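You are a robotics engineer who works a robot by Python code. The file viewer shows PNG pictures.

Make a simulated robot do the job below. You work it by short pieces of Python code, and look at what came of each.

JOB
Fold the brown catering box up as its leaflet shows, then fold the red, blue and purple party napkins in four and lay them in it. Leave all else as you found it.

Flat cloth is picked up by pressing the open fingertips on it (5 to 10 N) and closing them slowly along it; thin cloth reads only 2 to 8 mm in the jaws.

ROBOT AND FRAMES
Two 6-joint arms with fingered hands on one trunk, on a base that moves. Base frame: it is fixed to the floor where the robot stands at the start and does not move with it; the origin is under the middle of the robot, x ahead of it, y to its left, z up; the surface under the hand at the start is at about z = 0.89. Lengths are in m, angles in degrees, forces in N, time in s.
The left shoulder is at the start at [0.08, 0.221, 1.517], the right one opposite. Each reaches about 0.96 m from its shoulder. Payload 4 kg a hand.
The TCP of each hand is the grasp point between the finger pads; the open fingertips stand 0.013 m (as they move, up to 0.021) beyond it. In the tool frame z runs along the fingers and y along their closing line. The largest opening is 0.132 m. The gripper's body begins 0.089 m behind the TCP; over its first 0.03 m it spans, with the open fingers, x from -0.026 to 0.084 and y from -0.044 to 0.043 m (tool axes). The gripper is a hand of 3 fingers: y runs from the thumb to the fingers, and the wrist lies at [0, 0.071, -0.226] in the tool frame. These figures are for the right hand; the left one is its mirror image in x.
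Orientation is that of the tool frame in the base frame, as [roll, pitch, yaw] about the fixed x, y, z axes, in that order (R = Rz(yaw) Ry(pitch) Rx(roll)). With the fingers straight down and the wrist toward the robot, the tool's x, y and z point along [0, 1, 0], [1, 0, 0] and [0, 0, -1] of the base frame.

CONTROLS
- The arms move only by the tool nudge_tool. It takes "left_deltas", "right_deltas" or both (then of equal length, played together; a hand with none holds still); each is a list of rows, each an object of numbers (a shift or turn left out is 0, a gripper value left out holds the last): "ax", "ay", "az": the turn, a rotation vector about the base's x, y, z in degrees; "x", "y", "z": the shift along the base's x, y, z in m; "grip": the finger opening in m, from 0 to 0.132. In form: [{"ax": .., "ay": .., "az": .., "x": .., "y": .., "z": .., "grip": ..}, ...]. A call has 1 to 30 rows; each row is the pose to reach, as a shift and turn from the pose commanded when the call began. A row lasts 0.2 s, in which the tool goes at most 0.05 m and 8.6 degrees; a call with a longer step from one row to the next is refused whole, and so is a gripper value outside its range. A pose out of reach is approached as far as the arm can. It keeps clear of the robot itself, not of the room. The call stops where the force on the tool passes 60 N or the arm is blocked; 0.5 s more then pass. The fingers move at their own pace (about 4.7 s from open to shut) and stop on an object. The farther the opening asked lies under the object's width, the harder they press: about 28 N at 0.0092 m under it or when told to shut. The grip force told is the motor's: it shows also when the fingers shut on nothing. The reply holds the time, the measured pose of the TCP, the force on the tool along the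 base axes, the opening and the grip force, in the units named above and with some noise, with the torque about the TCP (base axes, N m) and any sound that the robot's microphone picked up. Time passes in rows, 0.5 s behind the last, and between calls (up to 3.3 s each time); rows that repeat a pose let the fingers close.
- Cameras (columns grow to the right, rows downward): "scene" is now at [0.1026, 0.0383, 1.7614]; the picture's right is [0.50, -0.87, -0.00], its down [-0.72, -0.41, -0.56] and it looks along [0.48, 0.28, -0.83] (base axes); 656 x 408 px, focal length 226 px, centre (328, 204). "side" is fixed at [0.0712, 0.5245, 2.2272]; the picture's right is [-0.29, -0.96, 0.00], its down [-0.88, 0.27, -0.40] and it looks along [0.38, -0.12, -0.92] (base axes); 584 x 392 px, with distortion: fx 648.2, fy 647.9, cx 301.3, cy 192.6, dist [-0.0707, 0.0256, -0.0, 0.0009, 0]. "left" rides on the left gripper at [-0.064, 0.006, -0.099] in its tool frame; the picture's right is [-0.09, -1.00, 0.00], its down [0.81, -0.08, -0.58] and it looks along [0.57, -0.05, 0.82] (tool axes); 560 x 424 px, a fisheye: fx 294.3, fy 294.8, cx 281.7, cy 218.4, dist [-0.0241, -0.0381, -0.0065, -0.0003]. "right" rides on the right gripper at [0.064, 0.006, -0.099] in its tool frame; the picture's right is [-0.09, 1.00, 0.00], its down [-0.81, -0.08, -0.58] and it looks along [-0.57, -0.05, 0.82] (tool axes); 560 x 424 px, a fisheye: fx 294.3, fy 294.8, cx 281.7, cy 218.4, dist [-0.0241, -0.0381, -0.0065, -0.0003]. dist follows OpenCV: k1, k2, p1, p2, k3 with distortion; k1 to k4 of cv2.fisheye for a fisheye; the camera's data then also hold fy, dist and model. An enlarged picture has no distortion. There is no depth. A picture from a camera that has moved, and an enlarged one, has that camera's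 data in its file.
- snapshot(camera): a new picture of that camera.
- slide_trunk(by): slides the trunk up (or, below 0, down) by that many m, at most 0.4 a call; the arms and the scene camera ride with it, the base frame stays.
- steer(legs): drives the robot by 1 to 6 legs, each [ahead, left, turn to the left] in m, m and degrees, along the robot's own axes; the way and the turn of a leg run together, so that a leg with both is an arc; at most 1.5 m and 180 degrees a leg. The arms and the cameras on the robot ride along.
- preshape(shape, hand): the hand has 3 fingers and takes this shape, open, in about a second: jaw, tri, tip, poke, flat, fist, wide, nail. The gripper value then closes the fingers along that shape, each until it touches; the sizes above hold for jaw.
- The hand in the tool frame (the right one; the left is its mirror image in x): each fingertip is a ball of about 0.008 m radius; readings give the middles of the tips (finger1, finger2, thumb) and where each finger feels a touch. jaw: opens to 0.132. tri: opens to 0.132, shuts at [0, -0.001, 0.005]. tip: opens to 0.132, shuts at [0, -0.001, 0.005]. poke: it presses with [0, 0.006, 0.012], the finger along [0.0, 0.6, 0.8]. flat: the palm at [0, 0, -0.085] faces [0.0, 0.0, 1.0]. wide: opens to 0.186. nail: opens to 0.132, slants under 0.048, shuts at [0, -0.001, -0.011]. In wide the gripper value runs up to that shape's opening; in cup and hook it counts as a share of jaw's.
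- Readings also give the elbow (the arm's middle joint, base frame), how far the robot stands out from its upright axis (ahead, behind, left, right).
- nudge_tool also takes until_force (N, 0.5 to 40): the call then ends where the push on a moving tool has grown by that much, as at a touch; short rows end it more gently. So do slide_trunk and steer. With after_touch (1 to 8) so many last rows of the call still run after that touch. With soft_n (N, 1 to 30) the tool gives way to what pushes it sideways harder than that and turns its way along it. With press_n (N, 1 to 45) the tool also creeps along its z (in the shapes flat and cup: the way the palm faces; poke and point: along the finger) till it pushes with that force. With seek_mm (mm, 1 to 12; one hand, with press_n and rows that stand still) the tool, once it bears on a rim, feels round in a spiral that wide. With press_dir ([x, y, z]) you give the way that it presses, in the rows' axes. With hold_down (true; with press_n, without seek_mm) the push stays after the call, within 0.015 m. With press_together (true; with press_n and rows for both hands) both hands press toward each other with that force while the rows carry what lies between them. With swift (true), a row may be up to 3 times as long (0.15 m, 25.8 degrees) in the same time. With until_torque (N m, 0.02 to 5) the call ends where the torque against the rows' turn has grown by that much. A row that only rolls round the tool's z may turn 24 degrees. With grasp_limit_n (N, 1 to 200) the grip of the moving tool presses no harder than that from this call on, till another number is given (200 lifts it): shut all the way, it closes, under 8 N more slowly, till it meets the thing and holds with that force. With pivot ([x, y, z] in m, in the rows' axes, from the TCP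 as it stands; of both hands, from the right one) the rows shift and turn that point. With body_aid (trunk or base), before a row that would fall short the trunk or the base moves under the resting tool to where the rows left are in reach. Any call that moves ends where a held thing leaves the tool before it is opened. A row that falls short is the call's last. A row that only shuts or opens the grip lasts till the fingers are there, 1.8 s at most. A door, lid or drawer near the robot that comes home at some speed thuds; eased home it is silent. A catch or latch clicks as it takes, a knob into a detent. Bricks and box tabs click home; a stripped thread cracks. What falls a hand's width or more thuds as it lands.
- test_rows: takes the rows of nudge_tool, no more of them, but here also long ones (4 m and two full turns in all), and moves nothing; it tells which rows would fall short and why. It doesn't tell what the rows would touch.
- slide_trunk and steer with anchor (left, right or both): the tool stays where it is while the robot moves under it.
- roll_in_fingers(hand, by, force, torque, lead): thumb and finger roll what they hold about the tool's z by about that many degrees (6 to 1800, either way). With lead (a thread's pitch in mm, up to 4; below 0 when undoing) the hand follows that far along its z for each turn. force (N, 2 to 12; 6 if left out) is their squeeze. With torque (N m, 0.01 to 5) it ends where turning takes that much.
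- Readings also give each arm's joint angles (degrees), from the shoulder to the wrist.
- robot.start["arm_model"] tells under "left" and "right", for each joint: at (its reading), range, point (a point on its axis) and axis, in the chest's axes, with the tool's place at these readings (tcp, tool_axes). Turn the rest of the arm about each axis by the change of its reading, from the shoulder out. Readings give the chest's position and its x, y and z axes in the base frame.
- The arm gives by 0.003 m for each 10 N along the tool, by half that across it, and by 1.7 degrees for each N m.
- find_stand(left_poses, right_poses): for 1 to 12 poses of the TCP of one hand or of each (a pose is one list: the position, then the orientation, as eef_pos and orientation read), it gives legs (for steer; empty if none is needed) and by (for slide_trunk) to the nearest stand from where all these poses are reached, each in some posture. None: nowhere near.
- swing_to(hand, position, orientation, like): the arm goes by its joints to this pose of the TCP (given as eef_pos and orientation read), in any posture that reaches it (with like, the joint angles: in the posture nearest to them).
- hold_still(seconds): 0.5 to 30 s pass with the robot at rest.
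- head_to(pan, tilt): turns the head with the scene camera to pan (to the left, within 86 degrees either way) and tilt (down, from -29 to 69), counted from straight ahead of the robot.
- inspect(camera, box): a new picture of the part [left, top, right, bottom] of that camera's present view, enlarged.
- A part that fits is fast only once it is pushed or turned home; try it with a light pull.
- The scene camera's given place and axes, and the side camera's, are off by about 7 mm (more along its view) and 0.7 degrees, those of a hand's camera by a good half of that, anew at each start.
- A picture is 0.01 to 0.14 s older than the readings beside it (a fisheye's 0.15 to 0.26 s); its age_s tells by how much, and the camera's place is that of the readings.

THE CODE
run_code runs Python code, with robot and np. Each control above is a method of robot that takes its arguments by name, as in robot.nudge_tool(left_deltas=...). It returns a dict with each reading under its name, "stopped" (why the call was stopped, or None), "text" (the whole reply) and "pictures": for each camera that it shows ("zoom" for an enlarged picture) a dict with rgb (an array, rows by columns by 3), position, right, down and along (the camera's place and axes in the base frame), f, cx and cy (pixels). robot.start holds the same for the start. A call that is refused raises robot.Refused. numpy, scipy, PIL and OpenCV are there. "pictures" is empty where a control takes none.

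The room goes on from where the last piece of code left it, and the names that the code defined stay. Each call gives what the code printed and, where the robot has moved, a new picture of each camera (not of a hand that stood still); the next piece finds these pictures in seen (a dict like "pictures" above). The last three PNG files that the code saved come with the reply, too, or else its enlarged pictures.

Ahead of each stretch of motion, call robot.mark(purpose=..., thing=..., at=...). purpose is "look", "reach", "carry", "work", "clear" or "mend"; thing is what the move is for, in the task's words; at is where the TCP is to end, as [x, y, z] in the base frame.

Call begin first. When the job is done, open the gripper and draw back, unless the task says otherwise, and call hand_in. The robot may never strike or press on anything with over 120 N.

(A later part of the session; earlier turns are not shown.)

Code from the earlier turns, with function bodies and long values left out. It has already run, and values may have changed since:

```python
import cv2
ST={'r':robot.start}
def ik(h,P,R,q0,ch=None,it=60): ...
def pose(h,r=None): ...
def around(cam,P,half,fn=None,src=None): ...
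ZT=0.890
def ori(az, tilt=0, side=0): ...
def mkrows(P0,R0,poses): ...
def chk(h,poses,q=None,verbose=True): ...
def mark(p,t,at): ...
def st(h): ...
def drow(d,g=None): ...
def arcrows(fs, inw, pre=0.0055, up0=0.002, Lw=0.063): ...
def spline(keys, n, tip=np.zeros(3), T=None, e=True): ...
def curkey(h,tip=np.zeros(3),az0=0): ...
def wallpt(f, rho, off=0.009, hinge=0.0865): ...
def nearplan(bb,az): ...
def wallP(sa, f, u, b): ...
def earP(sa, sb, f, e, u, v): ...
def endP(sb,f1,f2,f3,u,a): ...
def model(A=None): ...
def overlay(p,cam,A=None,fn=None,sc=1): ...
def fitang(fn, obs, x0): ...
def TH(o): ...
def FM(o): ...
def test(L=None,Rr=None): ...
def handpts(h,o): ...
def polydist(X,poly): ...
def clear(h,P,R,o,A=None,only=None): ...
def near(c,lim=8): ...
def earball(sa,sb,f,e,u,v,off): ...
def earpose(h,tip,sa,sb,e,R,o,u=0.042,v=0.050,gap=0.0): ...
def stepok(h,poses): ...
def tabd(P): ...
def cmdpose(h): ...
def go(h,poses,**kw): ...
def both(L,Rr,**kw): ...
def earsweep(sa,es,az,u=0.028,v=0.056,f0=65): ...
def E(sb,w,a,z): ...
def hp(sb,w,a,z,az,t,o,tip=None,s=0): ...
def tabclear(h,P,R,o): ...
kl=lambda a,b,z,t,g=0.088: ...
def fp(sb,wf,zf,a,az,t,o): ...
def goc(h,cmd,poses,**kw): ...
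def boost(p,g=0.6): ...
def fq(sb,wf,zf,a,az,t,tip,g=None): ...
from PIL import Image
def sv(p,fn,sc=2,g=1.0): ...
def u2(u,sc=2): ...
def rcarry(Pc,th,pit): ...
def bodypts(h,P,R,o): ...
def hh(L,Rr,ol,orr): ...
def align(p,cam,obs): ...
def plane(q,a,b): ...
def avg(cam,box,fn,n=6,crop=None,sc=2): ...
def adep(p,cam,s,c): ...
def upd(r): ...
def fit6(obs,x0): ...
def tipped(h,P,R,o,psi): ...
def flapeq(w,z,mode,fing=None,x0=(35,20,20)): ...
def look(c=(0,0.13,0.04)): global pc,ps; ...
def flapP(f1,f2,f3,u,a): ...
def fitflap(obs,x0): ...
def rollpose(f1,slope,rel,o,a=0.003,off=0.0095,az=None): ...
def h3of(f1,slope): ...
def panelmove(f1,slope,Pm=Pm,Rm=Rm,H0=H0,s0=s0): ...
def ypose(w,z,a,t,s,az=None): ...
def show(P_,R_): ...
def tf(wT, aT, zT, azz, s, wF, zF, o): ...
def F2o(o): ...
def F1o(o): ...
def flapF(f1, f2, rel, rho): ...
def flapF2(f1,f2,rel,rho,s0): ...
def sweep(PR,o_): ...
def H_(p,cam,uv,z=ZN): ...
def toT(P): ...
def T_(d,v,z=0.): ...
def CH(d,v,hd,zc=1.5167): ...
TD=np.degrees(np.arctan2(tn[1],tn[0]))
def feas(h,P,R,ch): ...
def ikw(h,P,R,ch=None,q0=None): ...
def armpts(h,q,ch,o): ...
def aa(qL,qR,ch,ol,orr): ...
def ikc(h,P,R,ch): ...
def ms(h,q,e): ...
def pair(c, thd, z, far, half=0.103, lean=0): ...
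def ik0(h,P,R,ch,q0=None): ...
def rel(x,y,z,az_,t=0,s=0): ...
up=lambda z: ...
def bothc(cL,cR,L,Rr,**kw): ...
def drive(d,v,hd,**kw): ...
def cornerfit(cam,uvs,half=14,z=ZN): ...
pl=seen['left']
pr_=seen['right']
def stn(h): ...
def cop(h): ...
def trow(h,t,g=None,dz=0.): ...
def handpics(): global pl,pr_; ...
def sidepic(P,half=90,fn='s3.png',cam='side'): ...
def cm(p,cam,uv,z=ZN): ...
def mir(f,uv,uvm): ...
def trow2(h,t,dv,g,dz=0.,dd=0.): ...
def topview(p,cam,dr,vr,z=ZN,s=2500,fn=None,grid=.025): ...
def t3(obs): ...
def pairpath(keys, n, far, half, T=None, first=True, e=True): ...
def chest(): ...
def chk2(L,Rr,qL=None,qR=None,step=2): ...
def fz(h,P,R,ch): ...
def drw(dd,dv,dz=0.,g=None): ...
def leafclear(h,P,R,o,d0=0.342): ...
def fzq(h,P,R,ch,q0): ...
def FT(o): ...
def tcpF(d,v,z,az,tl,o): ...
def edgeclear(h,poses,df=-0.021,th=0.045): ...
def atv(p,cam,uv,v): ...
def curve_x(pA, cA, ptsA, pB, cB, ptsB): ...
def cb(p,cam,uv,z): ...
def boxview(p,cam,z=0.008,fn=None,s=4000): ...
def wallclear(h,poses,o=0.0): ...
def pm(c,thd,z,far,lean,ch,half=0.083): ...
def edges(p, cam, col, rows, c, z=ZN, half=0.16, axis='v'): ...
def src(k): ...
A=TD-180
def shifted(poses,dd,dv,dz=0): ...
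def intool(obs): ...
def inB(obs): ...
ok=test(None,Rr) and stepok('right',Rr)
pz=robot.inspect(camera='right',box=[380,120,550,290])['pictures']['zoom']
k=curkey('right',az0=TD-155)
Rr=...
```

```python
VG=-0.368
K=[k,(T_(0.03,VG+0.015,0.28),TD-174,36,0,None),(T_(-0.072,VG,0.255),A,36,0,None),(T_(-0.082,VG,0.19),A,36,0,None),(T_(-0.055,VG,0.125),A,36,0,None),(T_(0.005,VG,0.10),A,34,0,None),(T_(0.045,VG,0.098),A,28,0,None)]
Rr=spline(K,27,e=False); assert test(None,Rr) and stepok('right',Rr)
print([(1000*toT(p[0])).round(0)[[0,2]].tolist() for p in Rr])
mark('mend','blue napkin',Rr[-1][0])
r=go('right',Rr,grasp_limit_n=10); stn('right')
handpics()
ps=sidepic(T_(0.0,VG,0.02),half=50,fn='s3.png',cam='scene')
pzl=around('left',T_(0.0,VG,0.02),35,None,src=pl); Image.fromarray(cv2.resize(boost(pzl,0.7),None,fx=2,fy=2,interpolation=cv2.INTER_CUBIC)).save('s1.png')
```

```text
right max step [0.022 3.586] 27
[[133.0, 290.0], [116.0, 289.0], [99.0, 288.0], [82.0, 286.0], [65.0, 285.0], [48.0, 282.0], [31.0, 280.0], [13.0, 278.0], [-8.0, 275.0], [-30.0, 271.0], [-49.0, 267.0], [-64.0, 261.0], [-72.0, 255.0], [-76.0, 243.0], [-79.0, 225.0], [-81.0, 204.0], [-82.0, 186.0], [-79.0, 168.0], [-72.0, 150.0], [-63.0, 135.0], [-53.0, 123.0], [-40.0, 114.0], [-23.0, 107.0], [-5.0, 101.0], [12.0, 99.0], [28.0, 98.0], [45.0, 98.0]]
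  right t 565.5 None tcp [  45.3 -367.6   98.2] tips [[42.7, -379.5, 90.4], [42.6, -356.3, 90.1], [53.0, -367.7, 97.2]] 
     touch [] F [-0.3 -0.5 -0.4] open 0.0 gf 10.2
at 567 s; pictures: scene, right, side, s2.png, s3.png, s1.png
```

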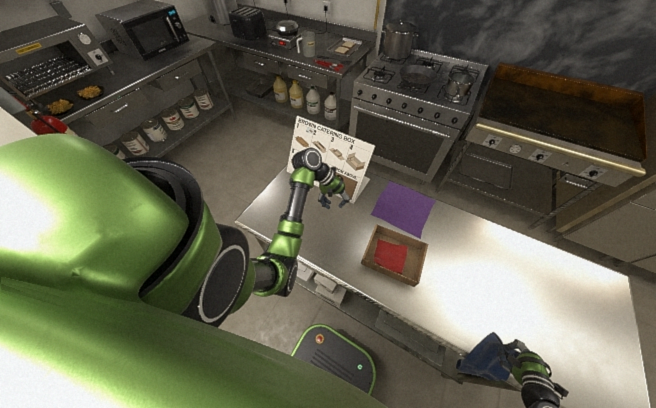

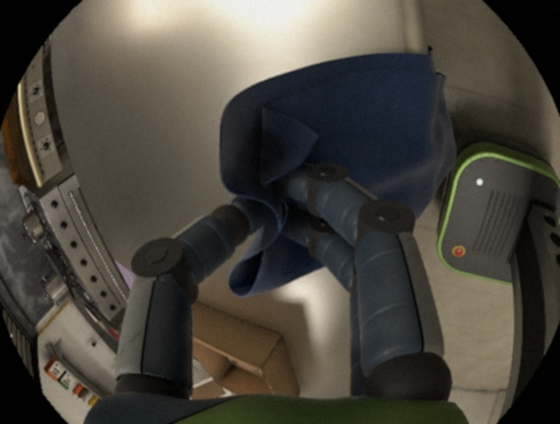

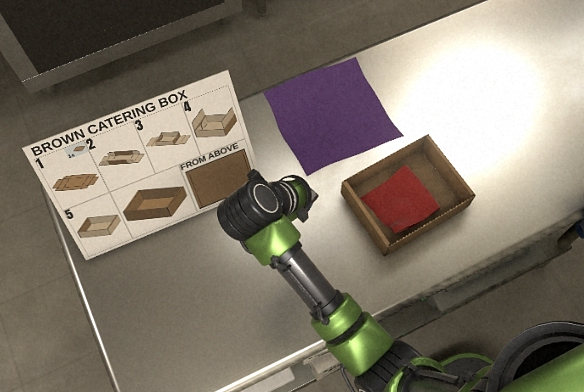

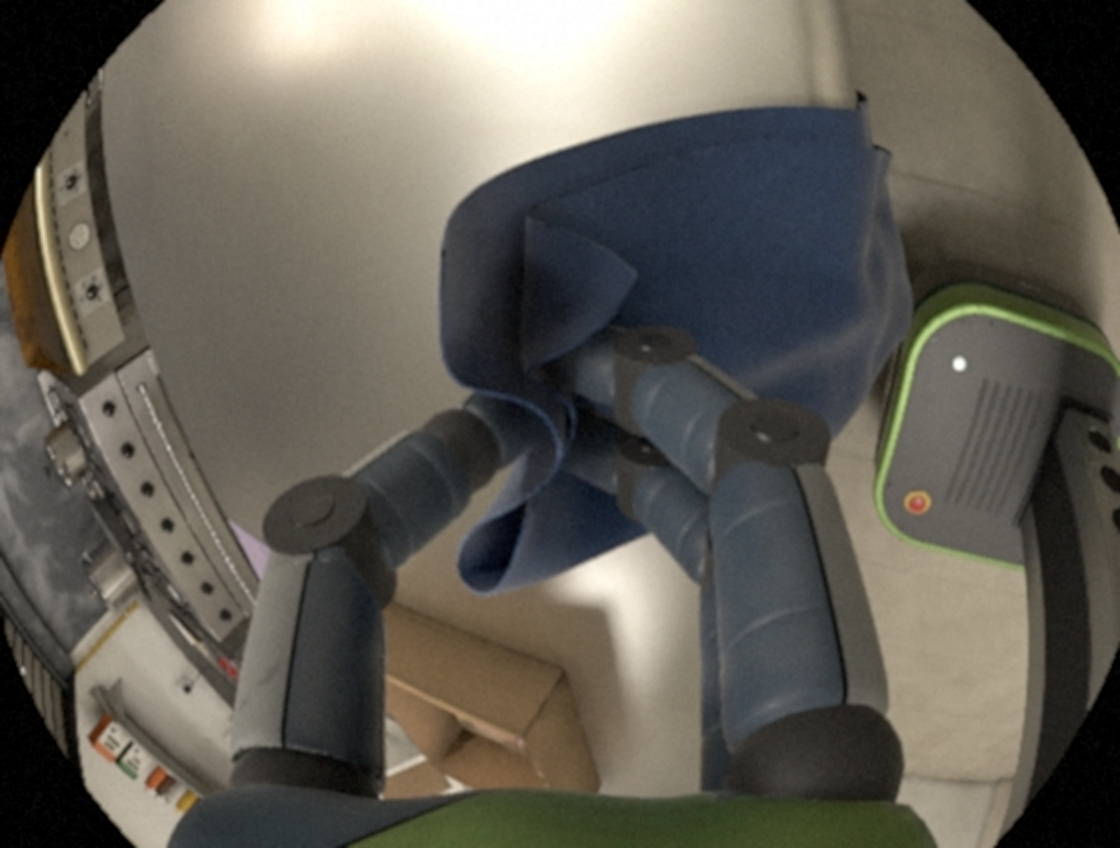

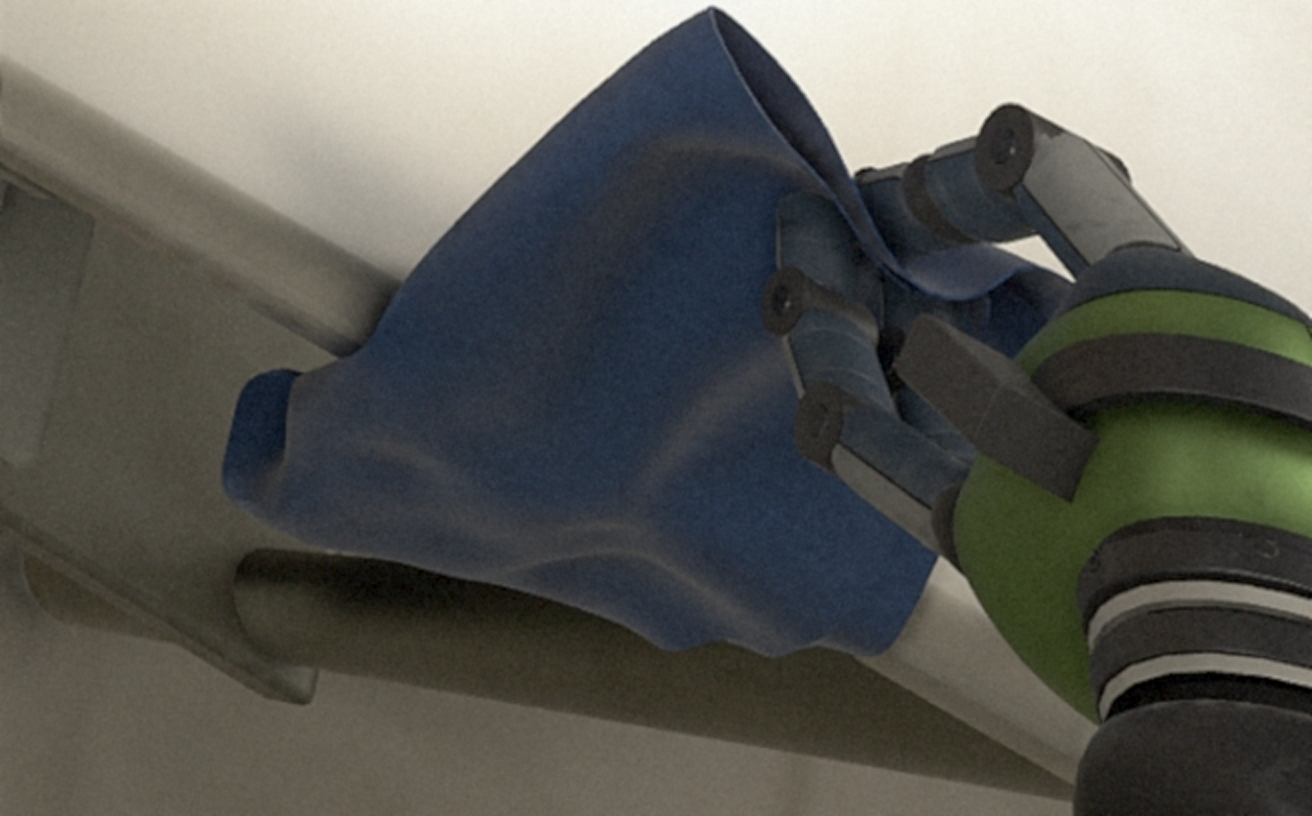

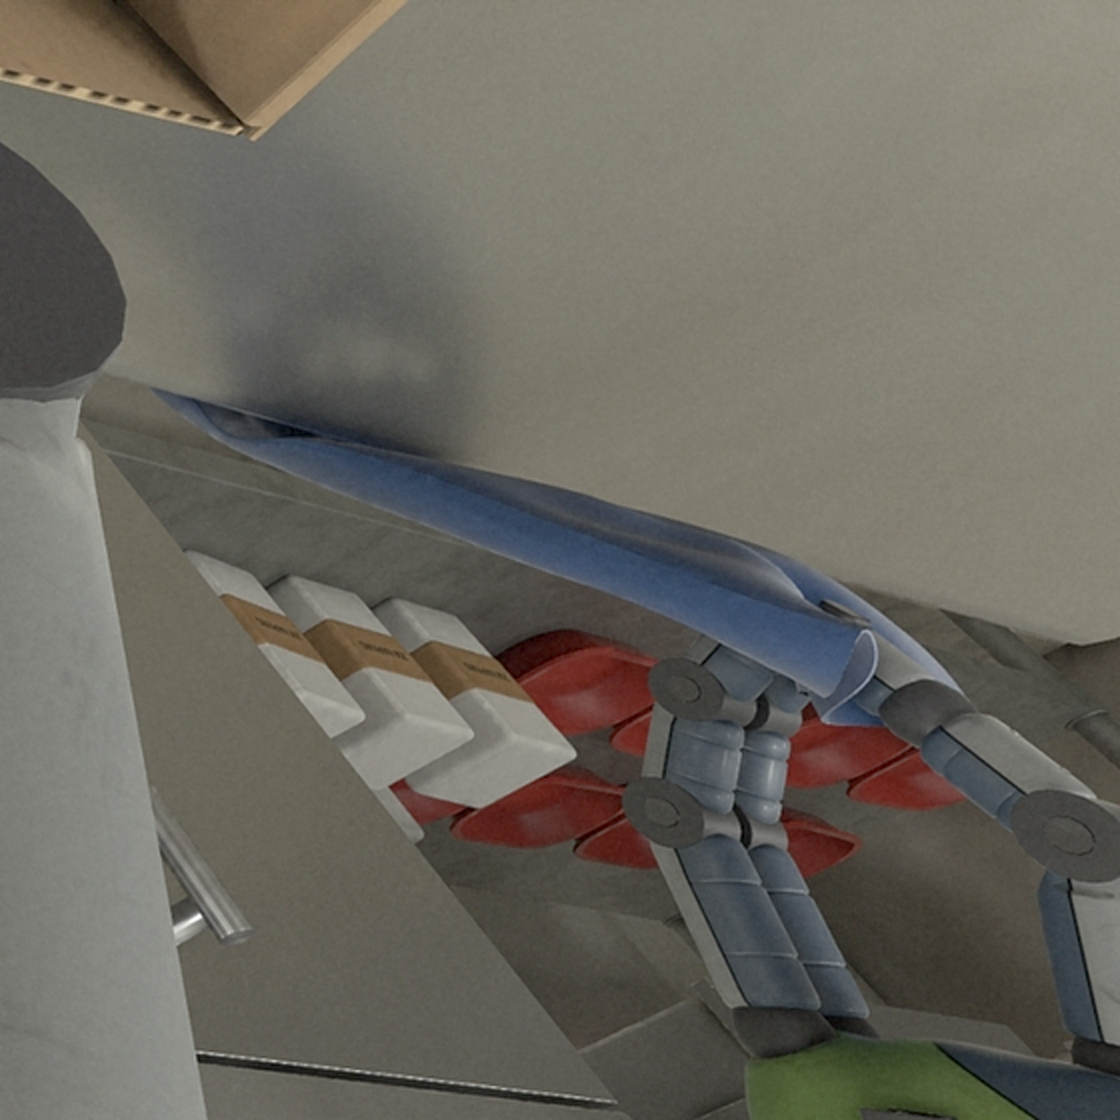

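```python
k=curkey('right',az0=TD-180)
K=[k,(T_(0.08,VG,0.099),A,20,0,None),(T_(0.118,VG,0.10),A,12,0,None)]
Rr=spline(K,8,e=False); assert test(None,Rr) and stepok('right',Rr)
mark('work','blue napkin',Rr[-1][0])
r=go('right',Rr); stn('right')
handpics()
ps=sidepic(T_(0.03,VG,0.02),half=50,fn='s3.png',cam='scene')
topview(pr_,'right',(-0.1,0.2),(-0.50,-0.24),z=ZT+0.005,fn='s1.png',s=3200);
```

```text
right max step [0.009 2.068] 8
  right t 569.3 None tcp [ 117.9 -368.3  100.2] tips [[113.3, -380.2, 93.4], [113.1, -357.0, 93.1], [125.0, -368.4, 97.1]] 
     touch [] F [-0.3 -0.8 -0.3] open 0.0 gf 10.6
at 569 s; pictures: scene, right, side, s2.png, s3.png, s1.png
```

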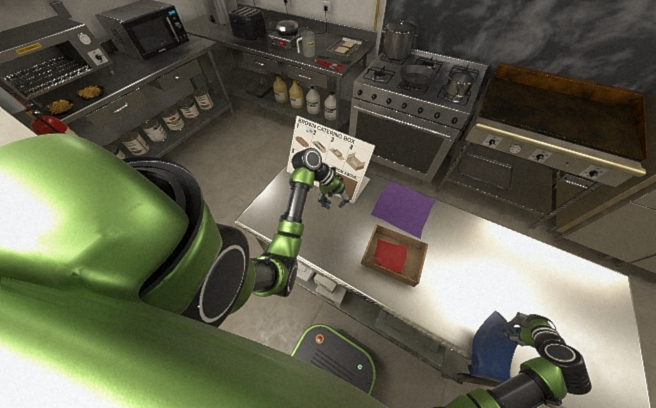

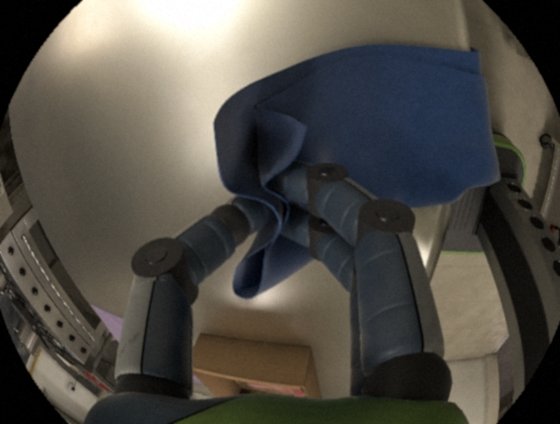

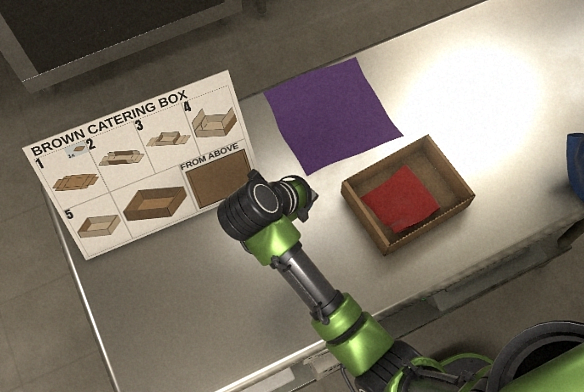

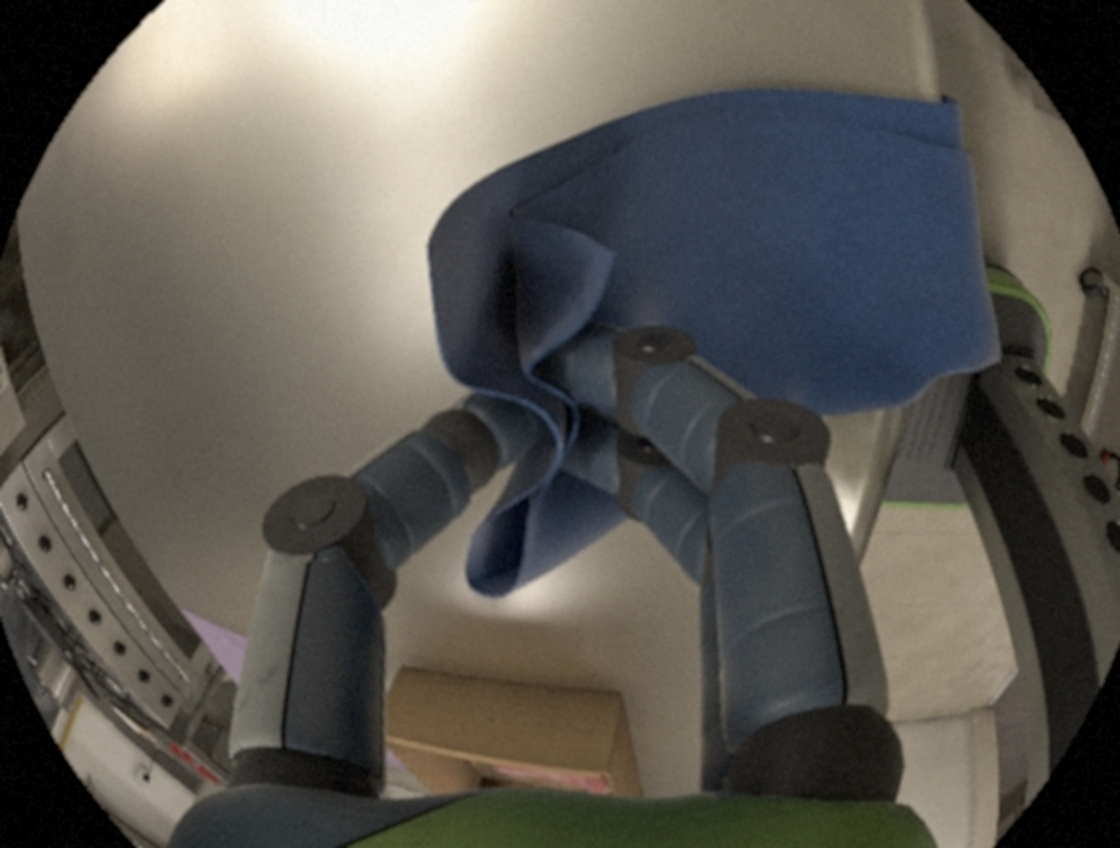

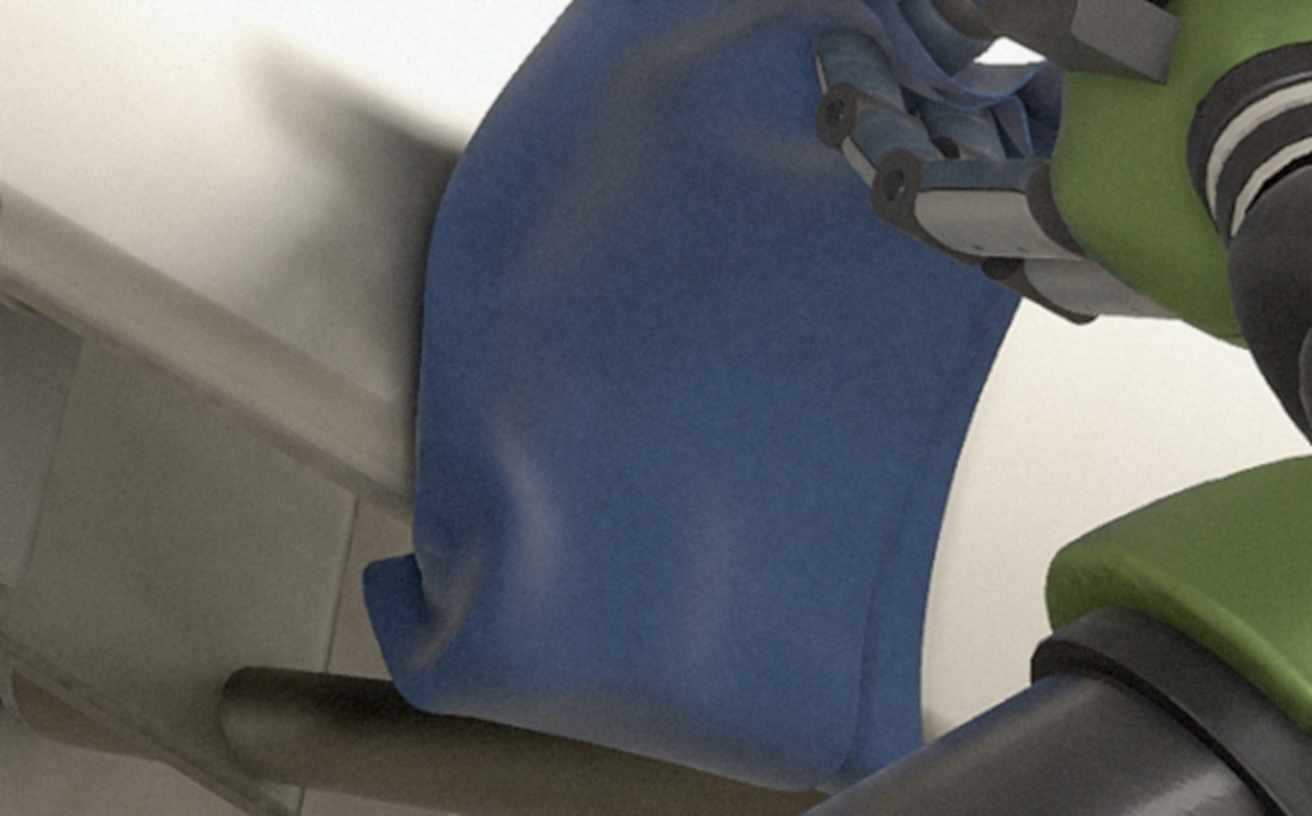

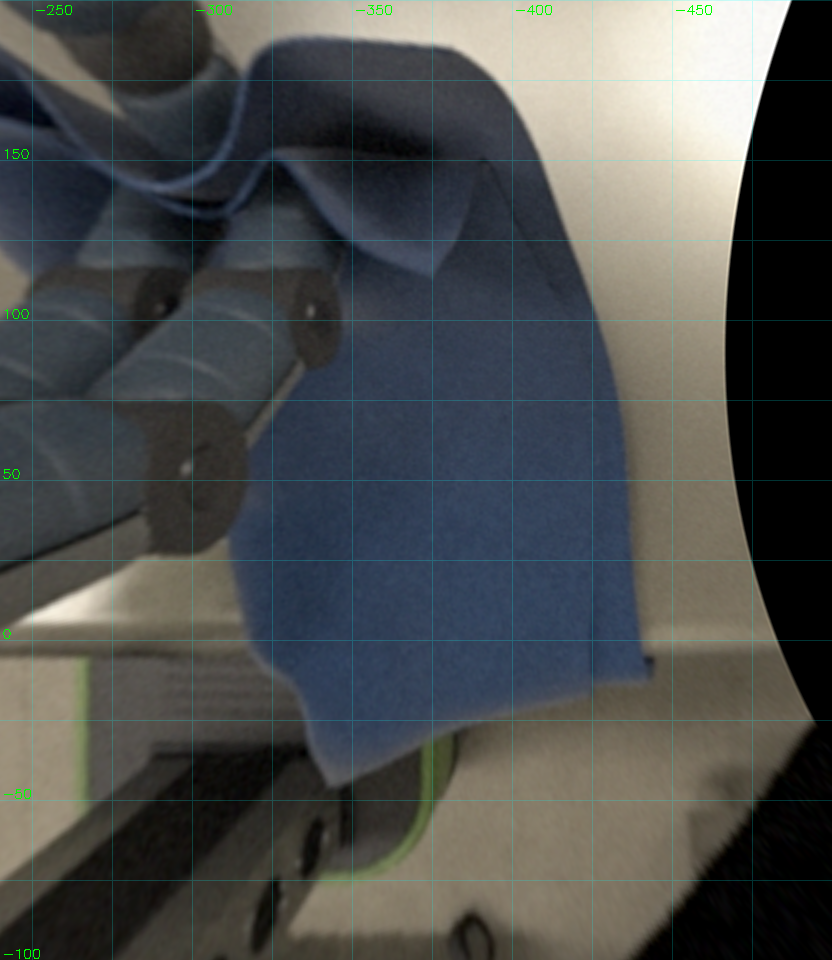

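```python
ps=sidepic(T_(-0.03,VG,-0.02),half=32,fn='s1.png',cam='scene')
pz=robot.inspect(camera='right',box=[390,30,550,220])['pictures']['zoom']
Image.fromarray(cv2.resize(boost(pz,0.6),None,fx=2,fy=2,interpolation=cv2.INTER_CUBIC)).save('s2.png')
pzl=around('left',T_(0.02,VG,0.02),35,None,src=pl); Image.fromarray(cv2.resize(boost(pzl,0.7),None,fx=2,fy=2,interpolation=cv2.INTER_CUBIC)).save('s3.png')
```

```text
at 569 s; pictures: s1.png, s2.png, s3.png
```

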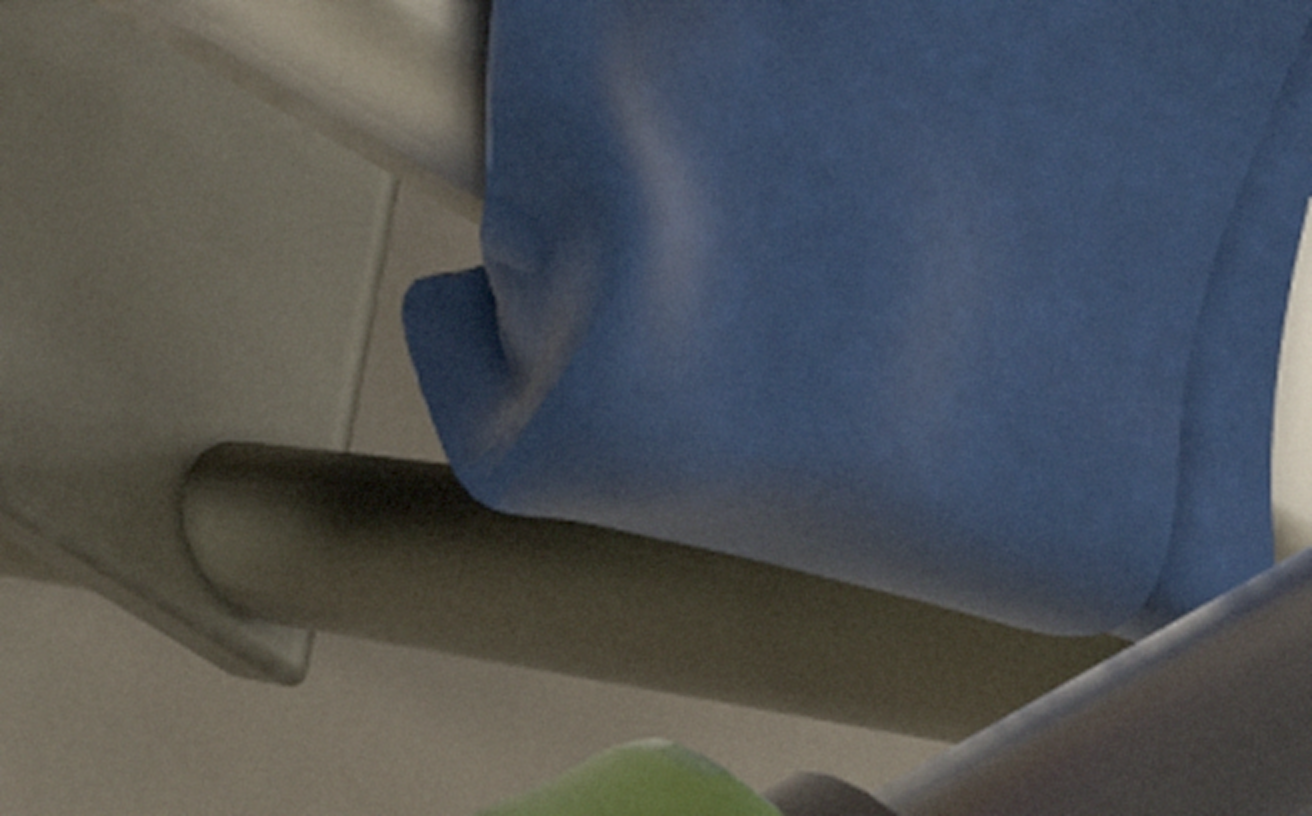

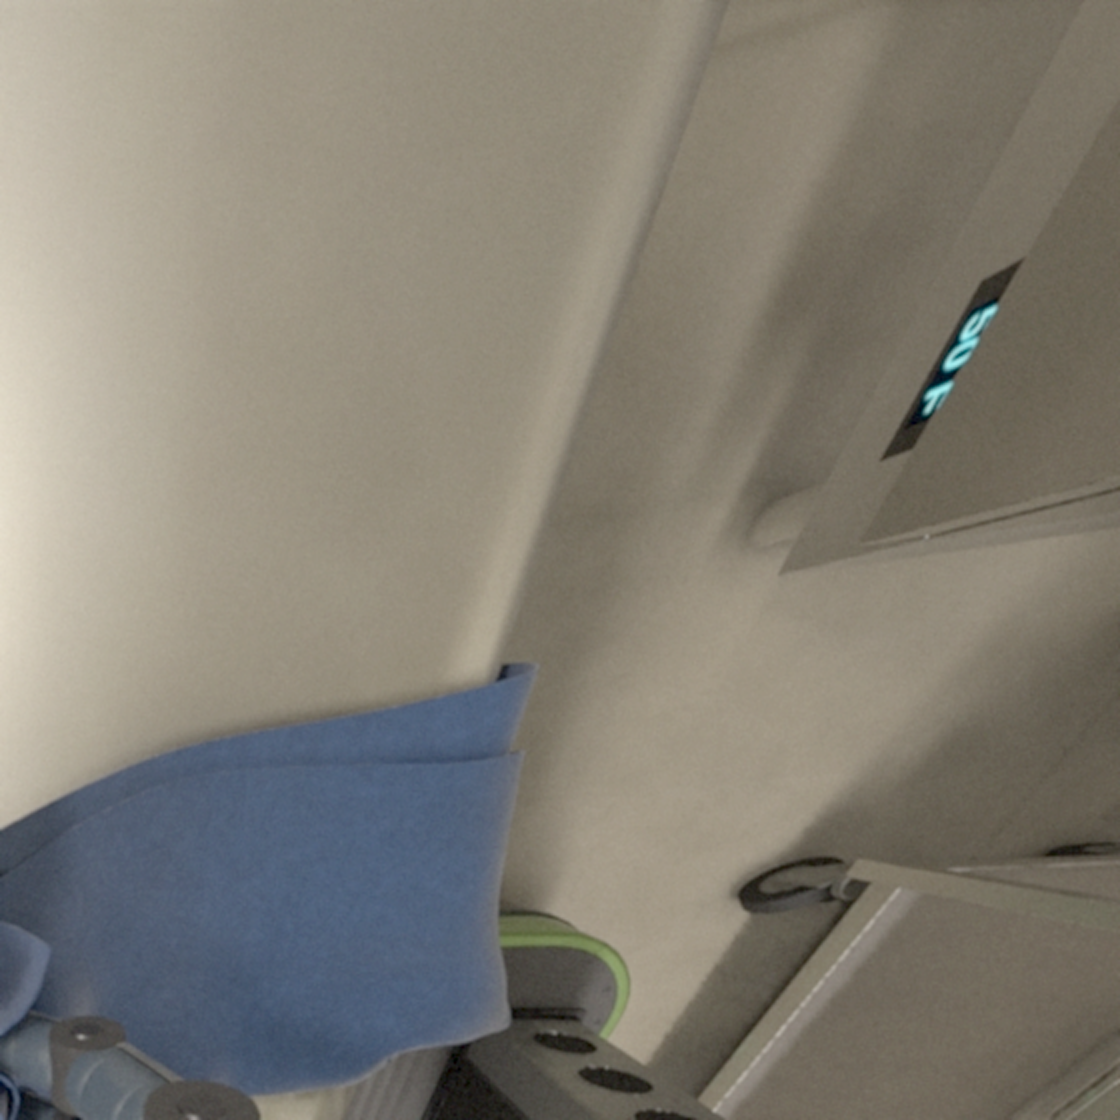

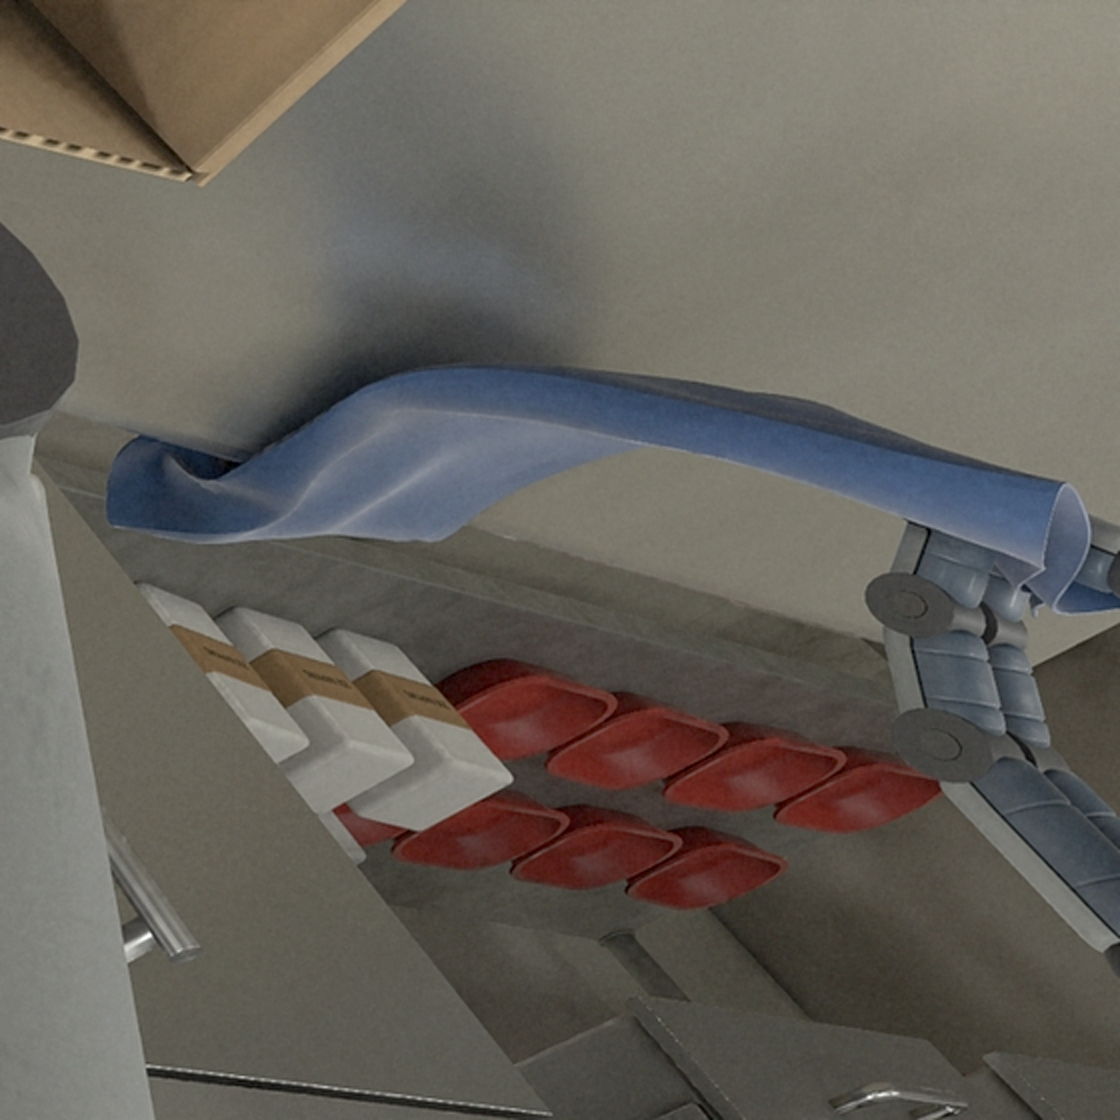

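```python
k=curkey('right',az0=TD-180)
K=[k,(T_(0.142,VG,0.102),A,8,0,None)]
Rr=spline(K,5); assert test(None,Rr) and stepok('right',Rr)
mark('work','blue napkin',Rr[-1][0])
r=go('right',Rr); stn('right')
handpics()
ps=sidepic(T_(-0.0,VG,-0.01),half=38,fn='s3.png',cam='scene')
pzl=around('left',T_(0.02,VG,0.02),30,None,src=pl); Image.fromarray(cv2.resize(boost(pzl,0.7),None,fx=2,fy=2,interpolation=cv2.INTER_CUBIC)).save('s2.png')
topview(pr_,'right',(-0.1,0.2),(-0.50,-0.24),z=ZT+0.005,fn='s1.png',s=3200);
```

```text
right max step [0.006 1.056] 5
  right t 570.7 None tcp [ 141.5 -367.6  100.8] tips [[136.3, -379.5, 94.3], [136.2, -356.3, 94.1], [148.4, -367.7, 97.2]] 
     touch [] F [-0.1 -0.6 -0.5] open 0.0 gf 9.5
at 571 s; pictures: scene, right, side, s3.png, s2.png, s1.png
```

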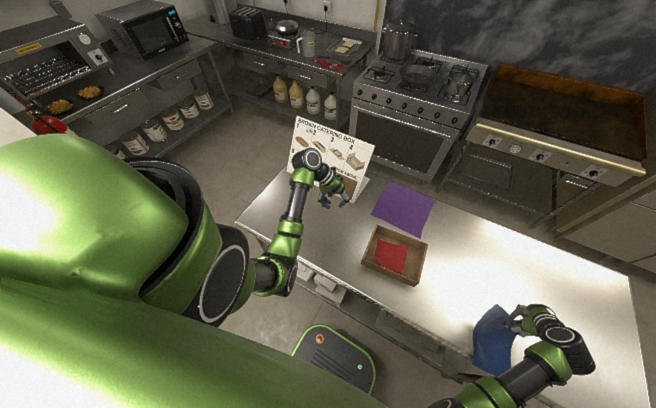

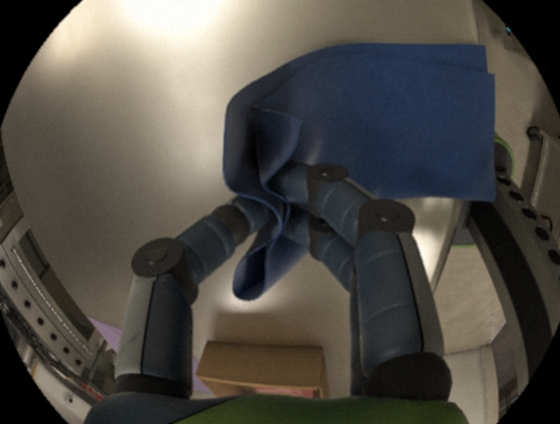

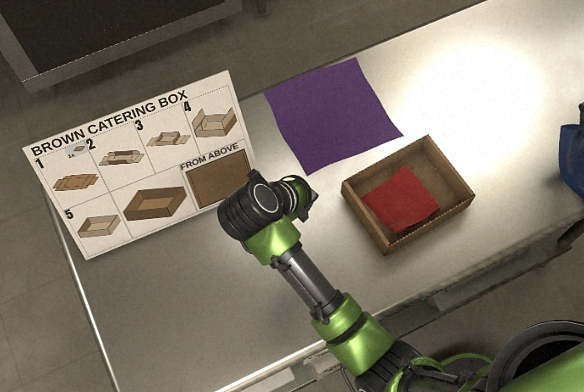

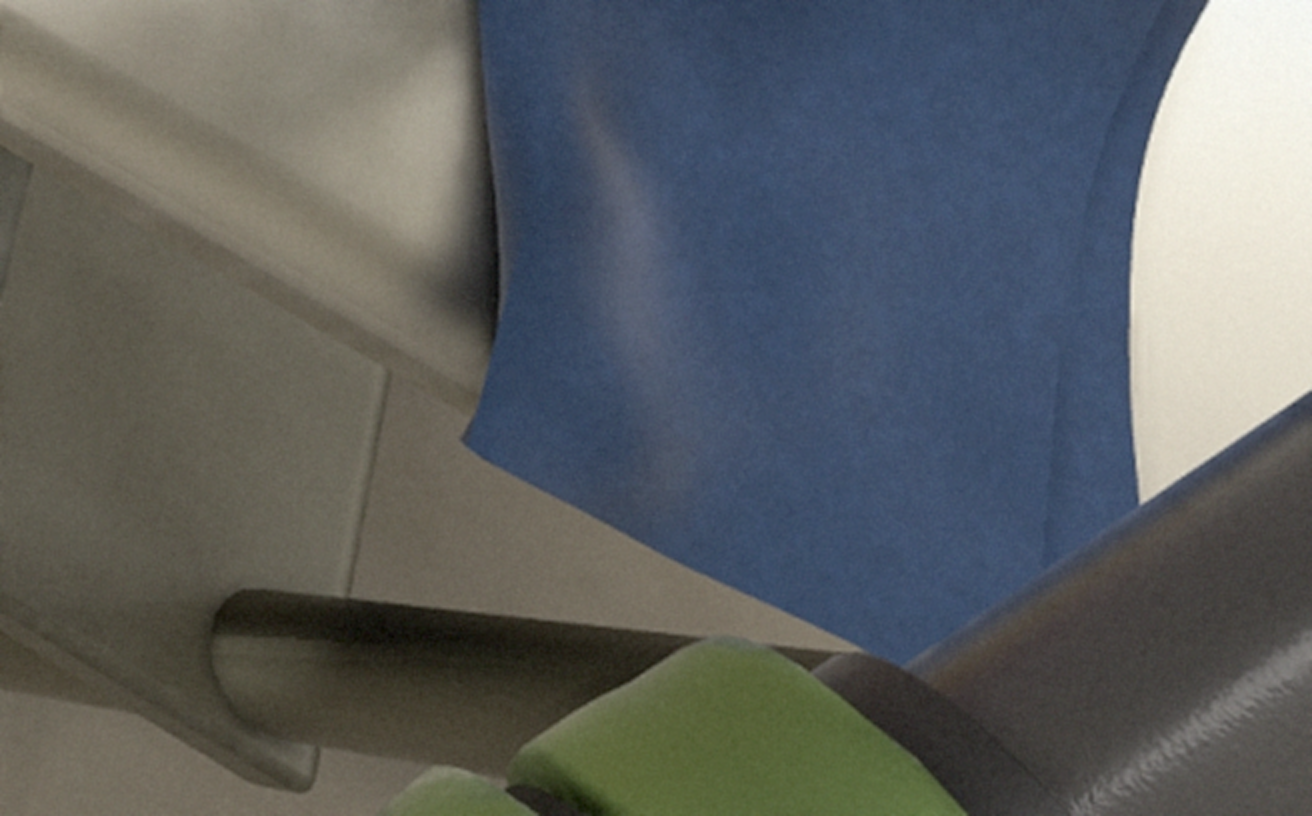

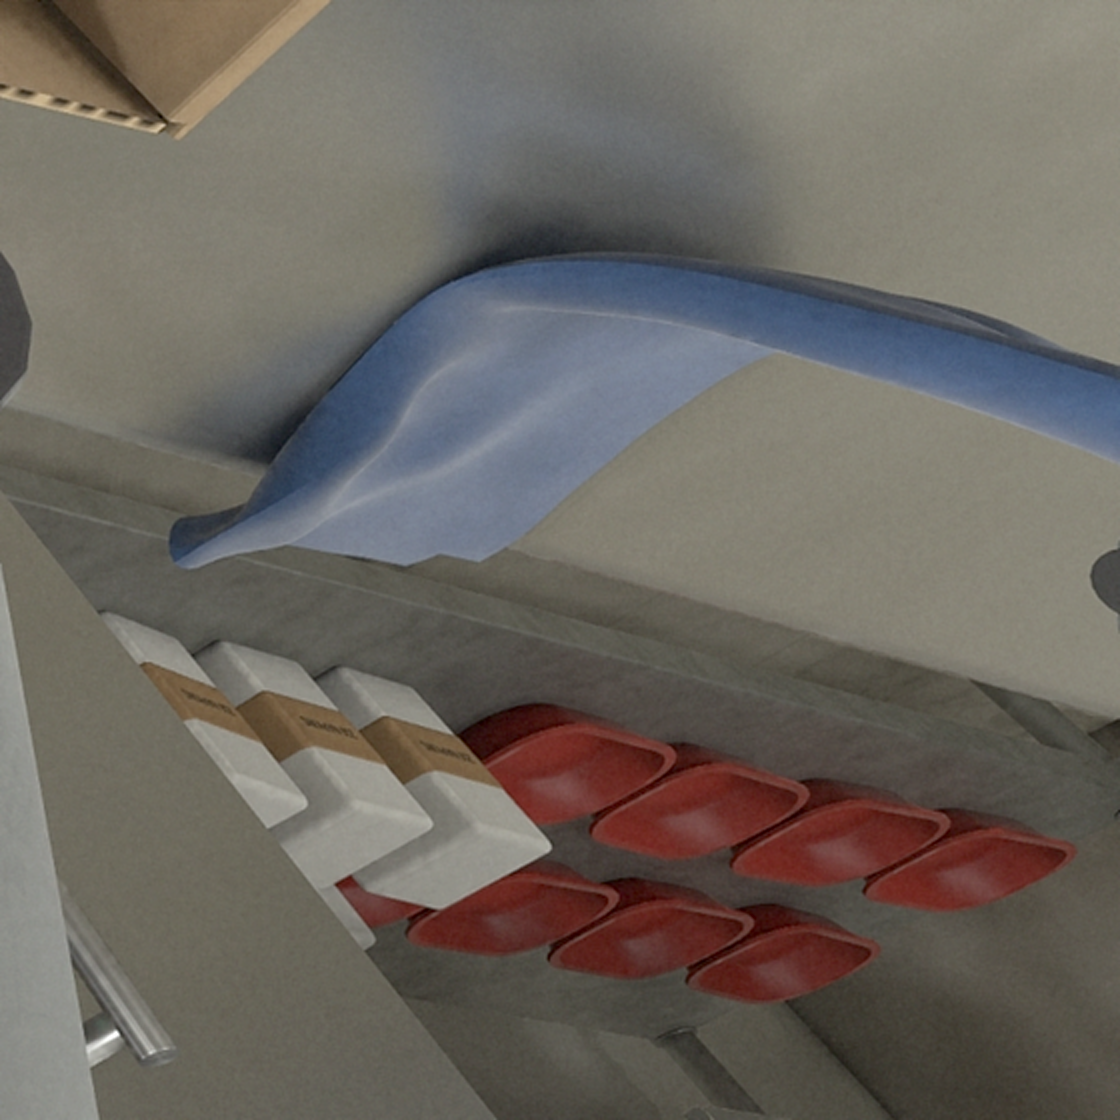

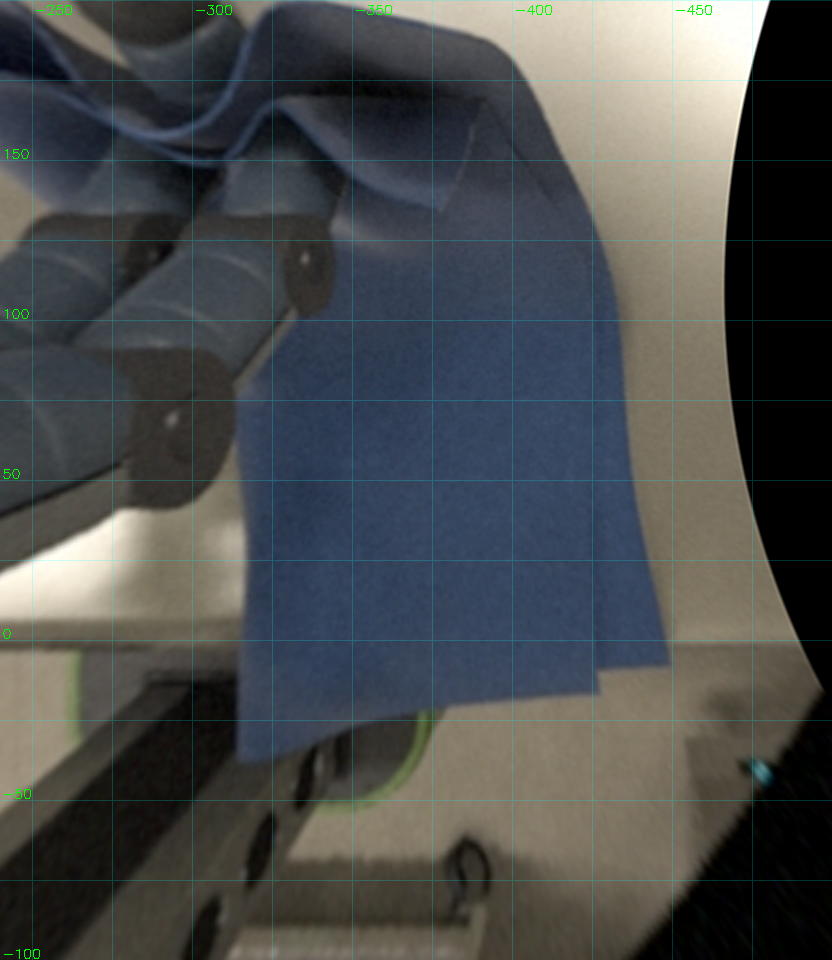

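```python
k=curkey('right',az0=TD-180); V2=-0.371
K=[k,(T_(0.102,-0.369,0.113),A,10,0,None),(T_(0.066,-0.370,0.103),A,15,0,None),(T_(0.032,V2,0.076),A,21,0,None),(T_(0.009,V2,0.048),A,26,0,None),(T_(-0.004,V2,0.032),A,28,0,None)]
Rr=spline(K,18,T=[0,4,7.5,12,15.5,18],e=False); assert test(None,Rr) and stepok('right',Rr)
mark('work','blue napkin',Rr[-1][0])
r=go('right',Rr,grasp_limit_n=6); stn('right')
handpics()
ps=sidepic(T_(0.03,VG,0.0),half=42,fn='s3.png',cam='scene')
topview(pr_,'right',(-0.1,0.15),(-0.50,-0.24),z=ZT+0.008,fn='s1.png',s=3500);
```

```text
right max step [0.011 1.631] 18
  right t 575.2 None tcp [  -4.2 -370.9   33. ] tips [[-6.8, -382.8, 25.2], [-6.1, -359.1, 25.7], [4.3, -370.5, 31.5]] 
     touch [] F [ 0.4 -0.4 -0.4] open 0.0 gf 6.7
at 575 s; pictures: scene, right, side, s2.png, s3.png, s1.png
```

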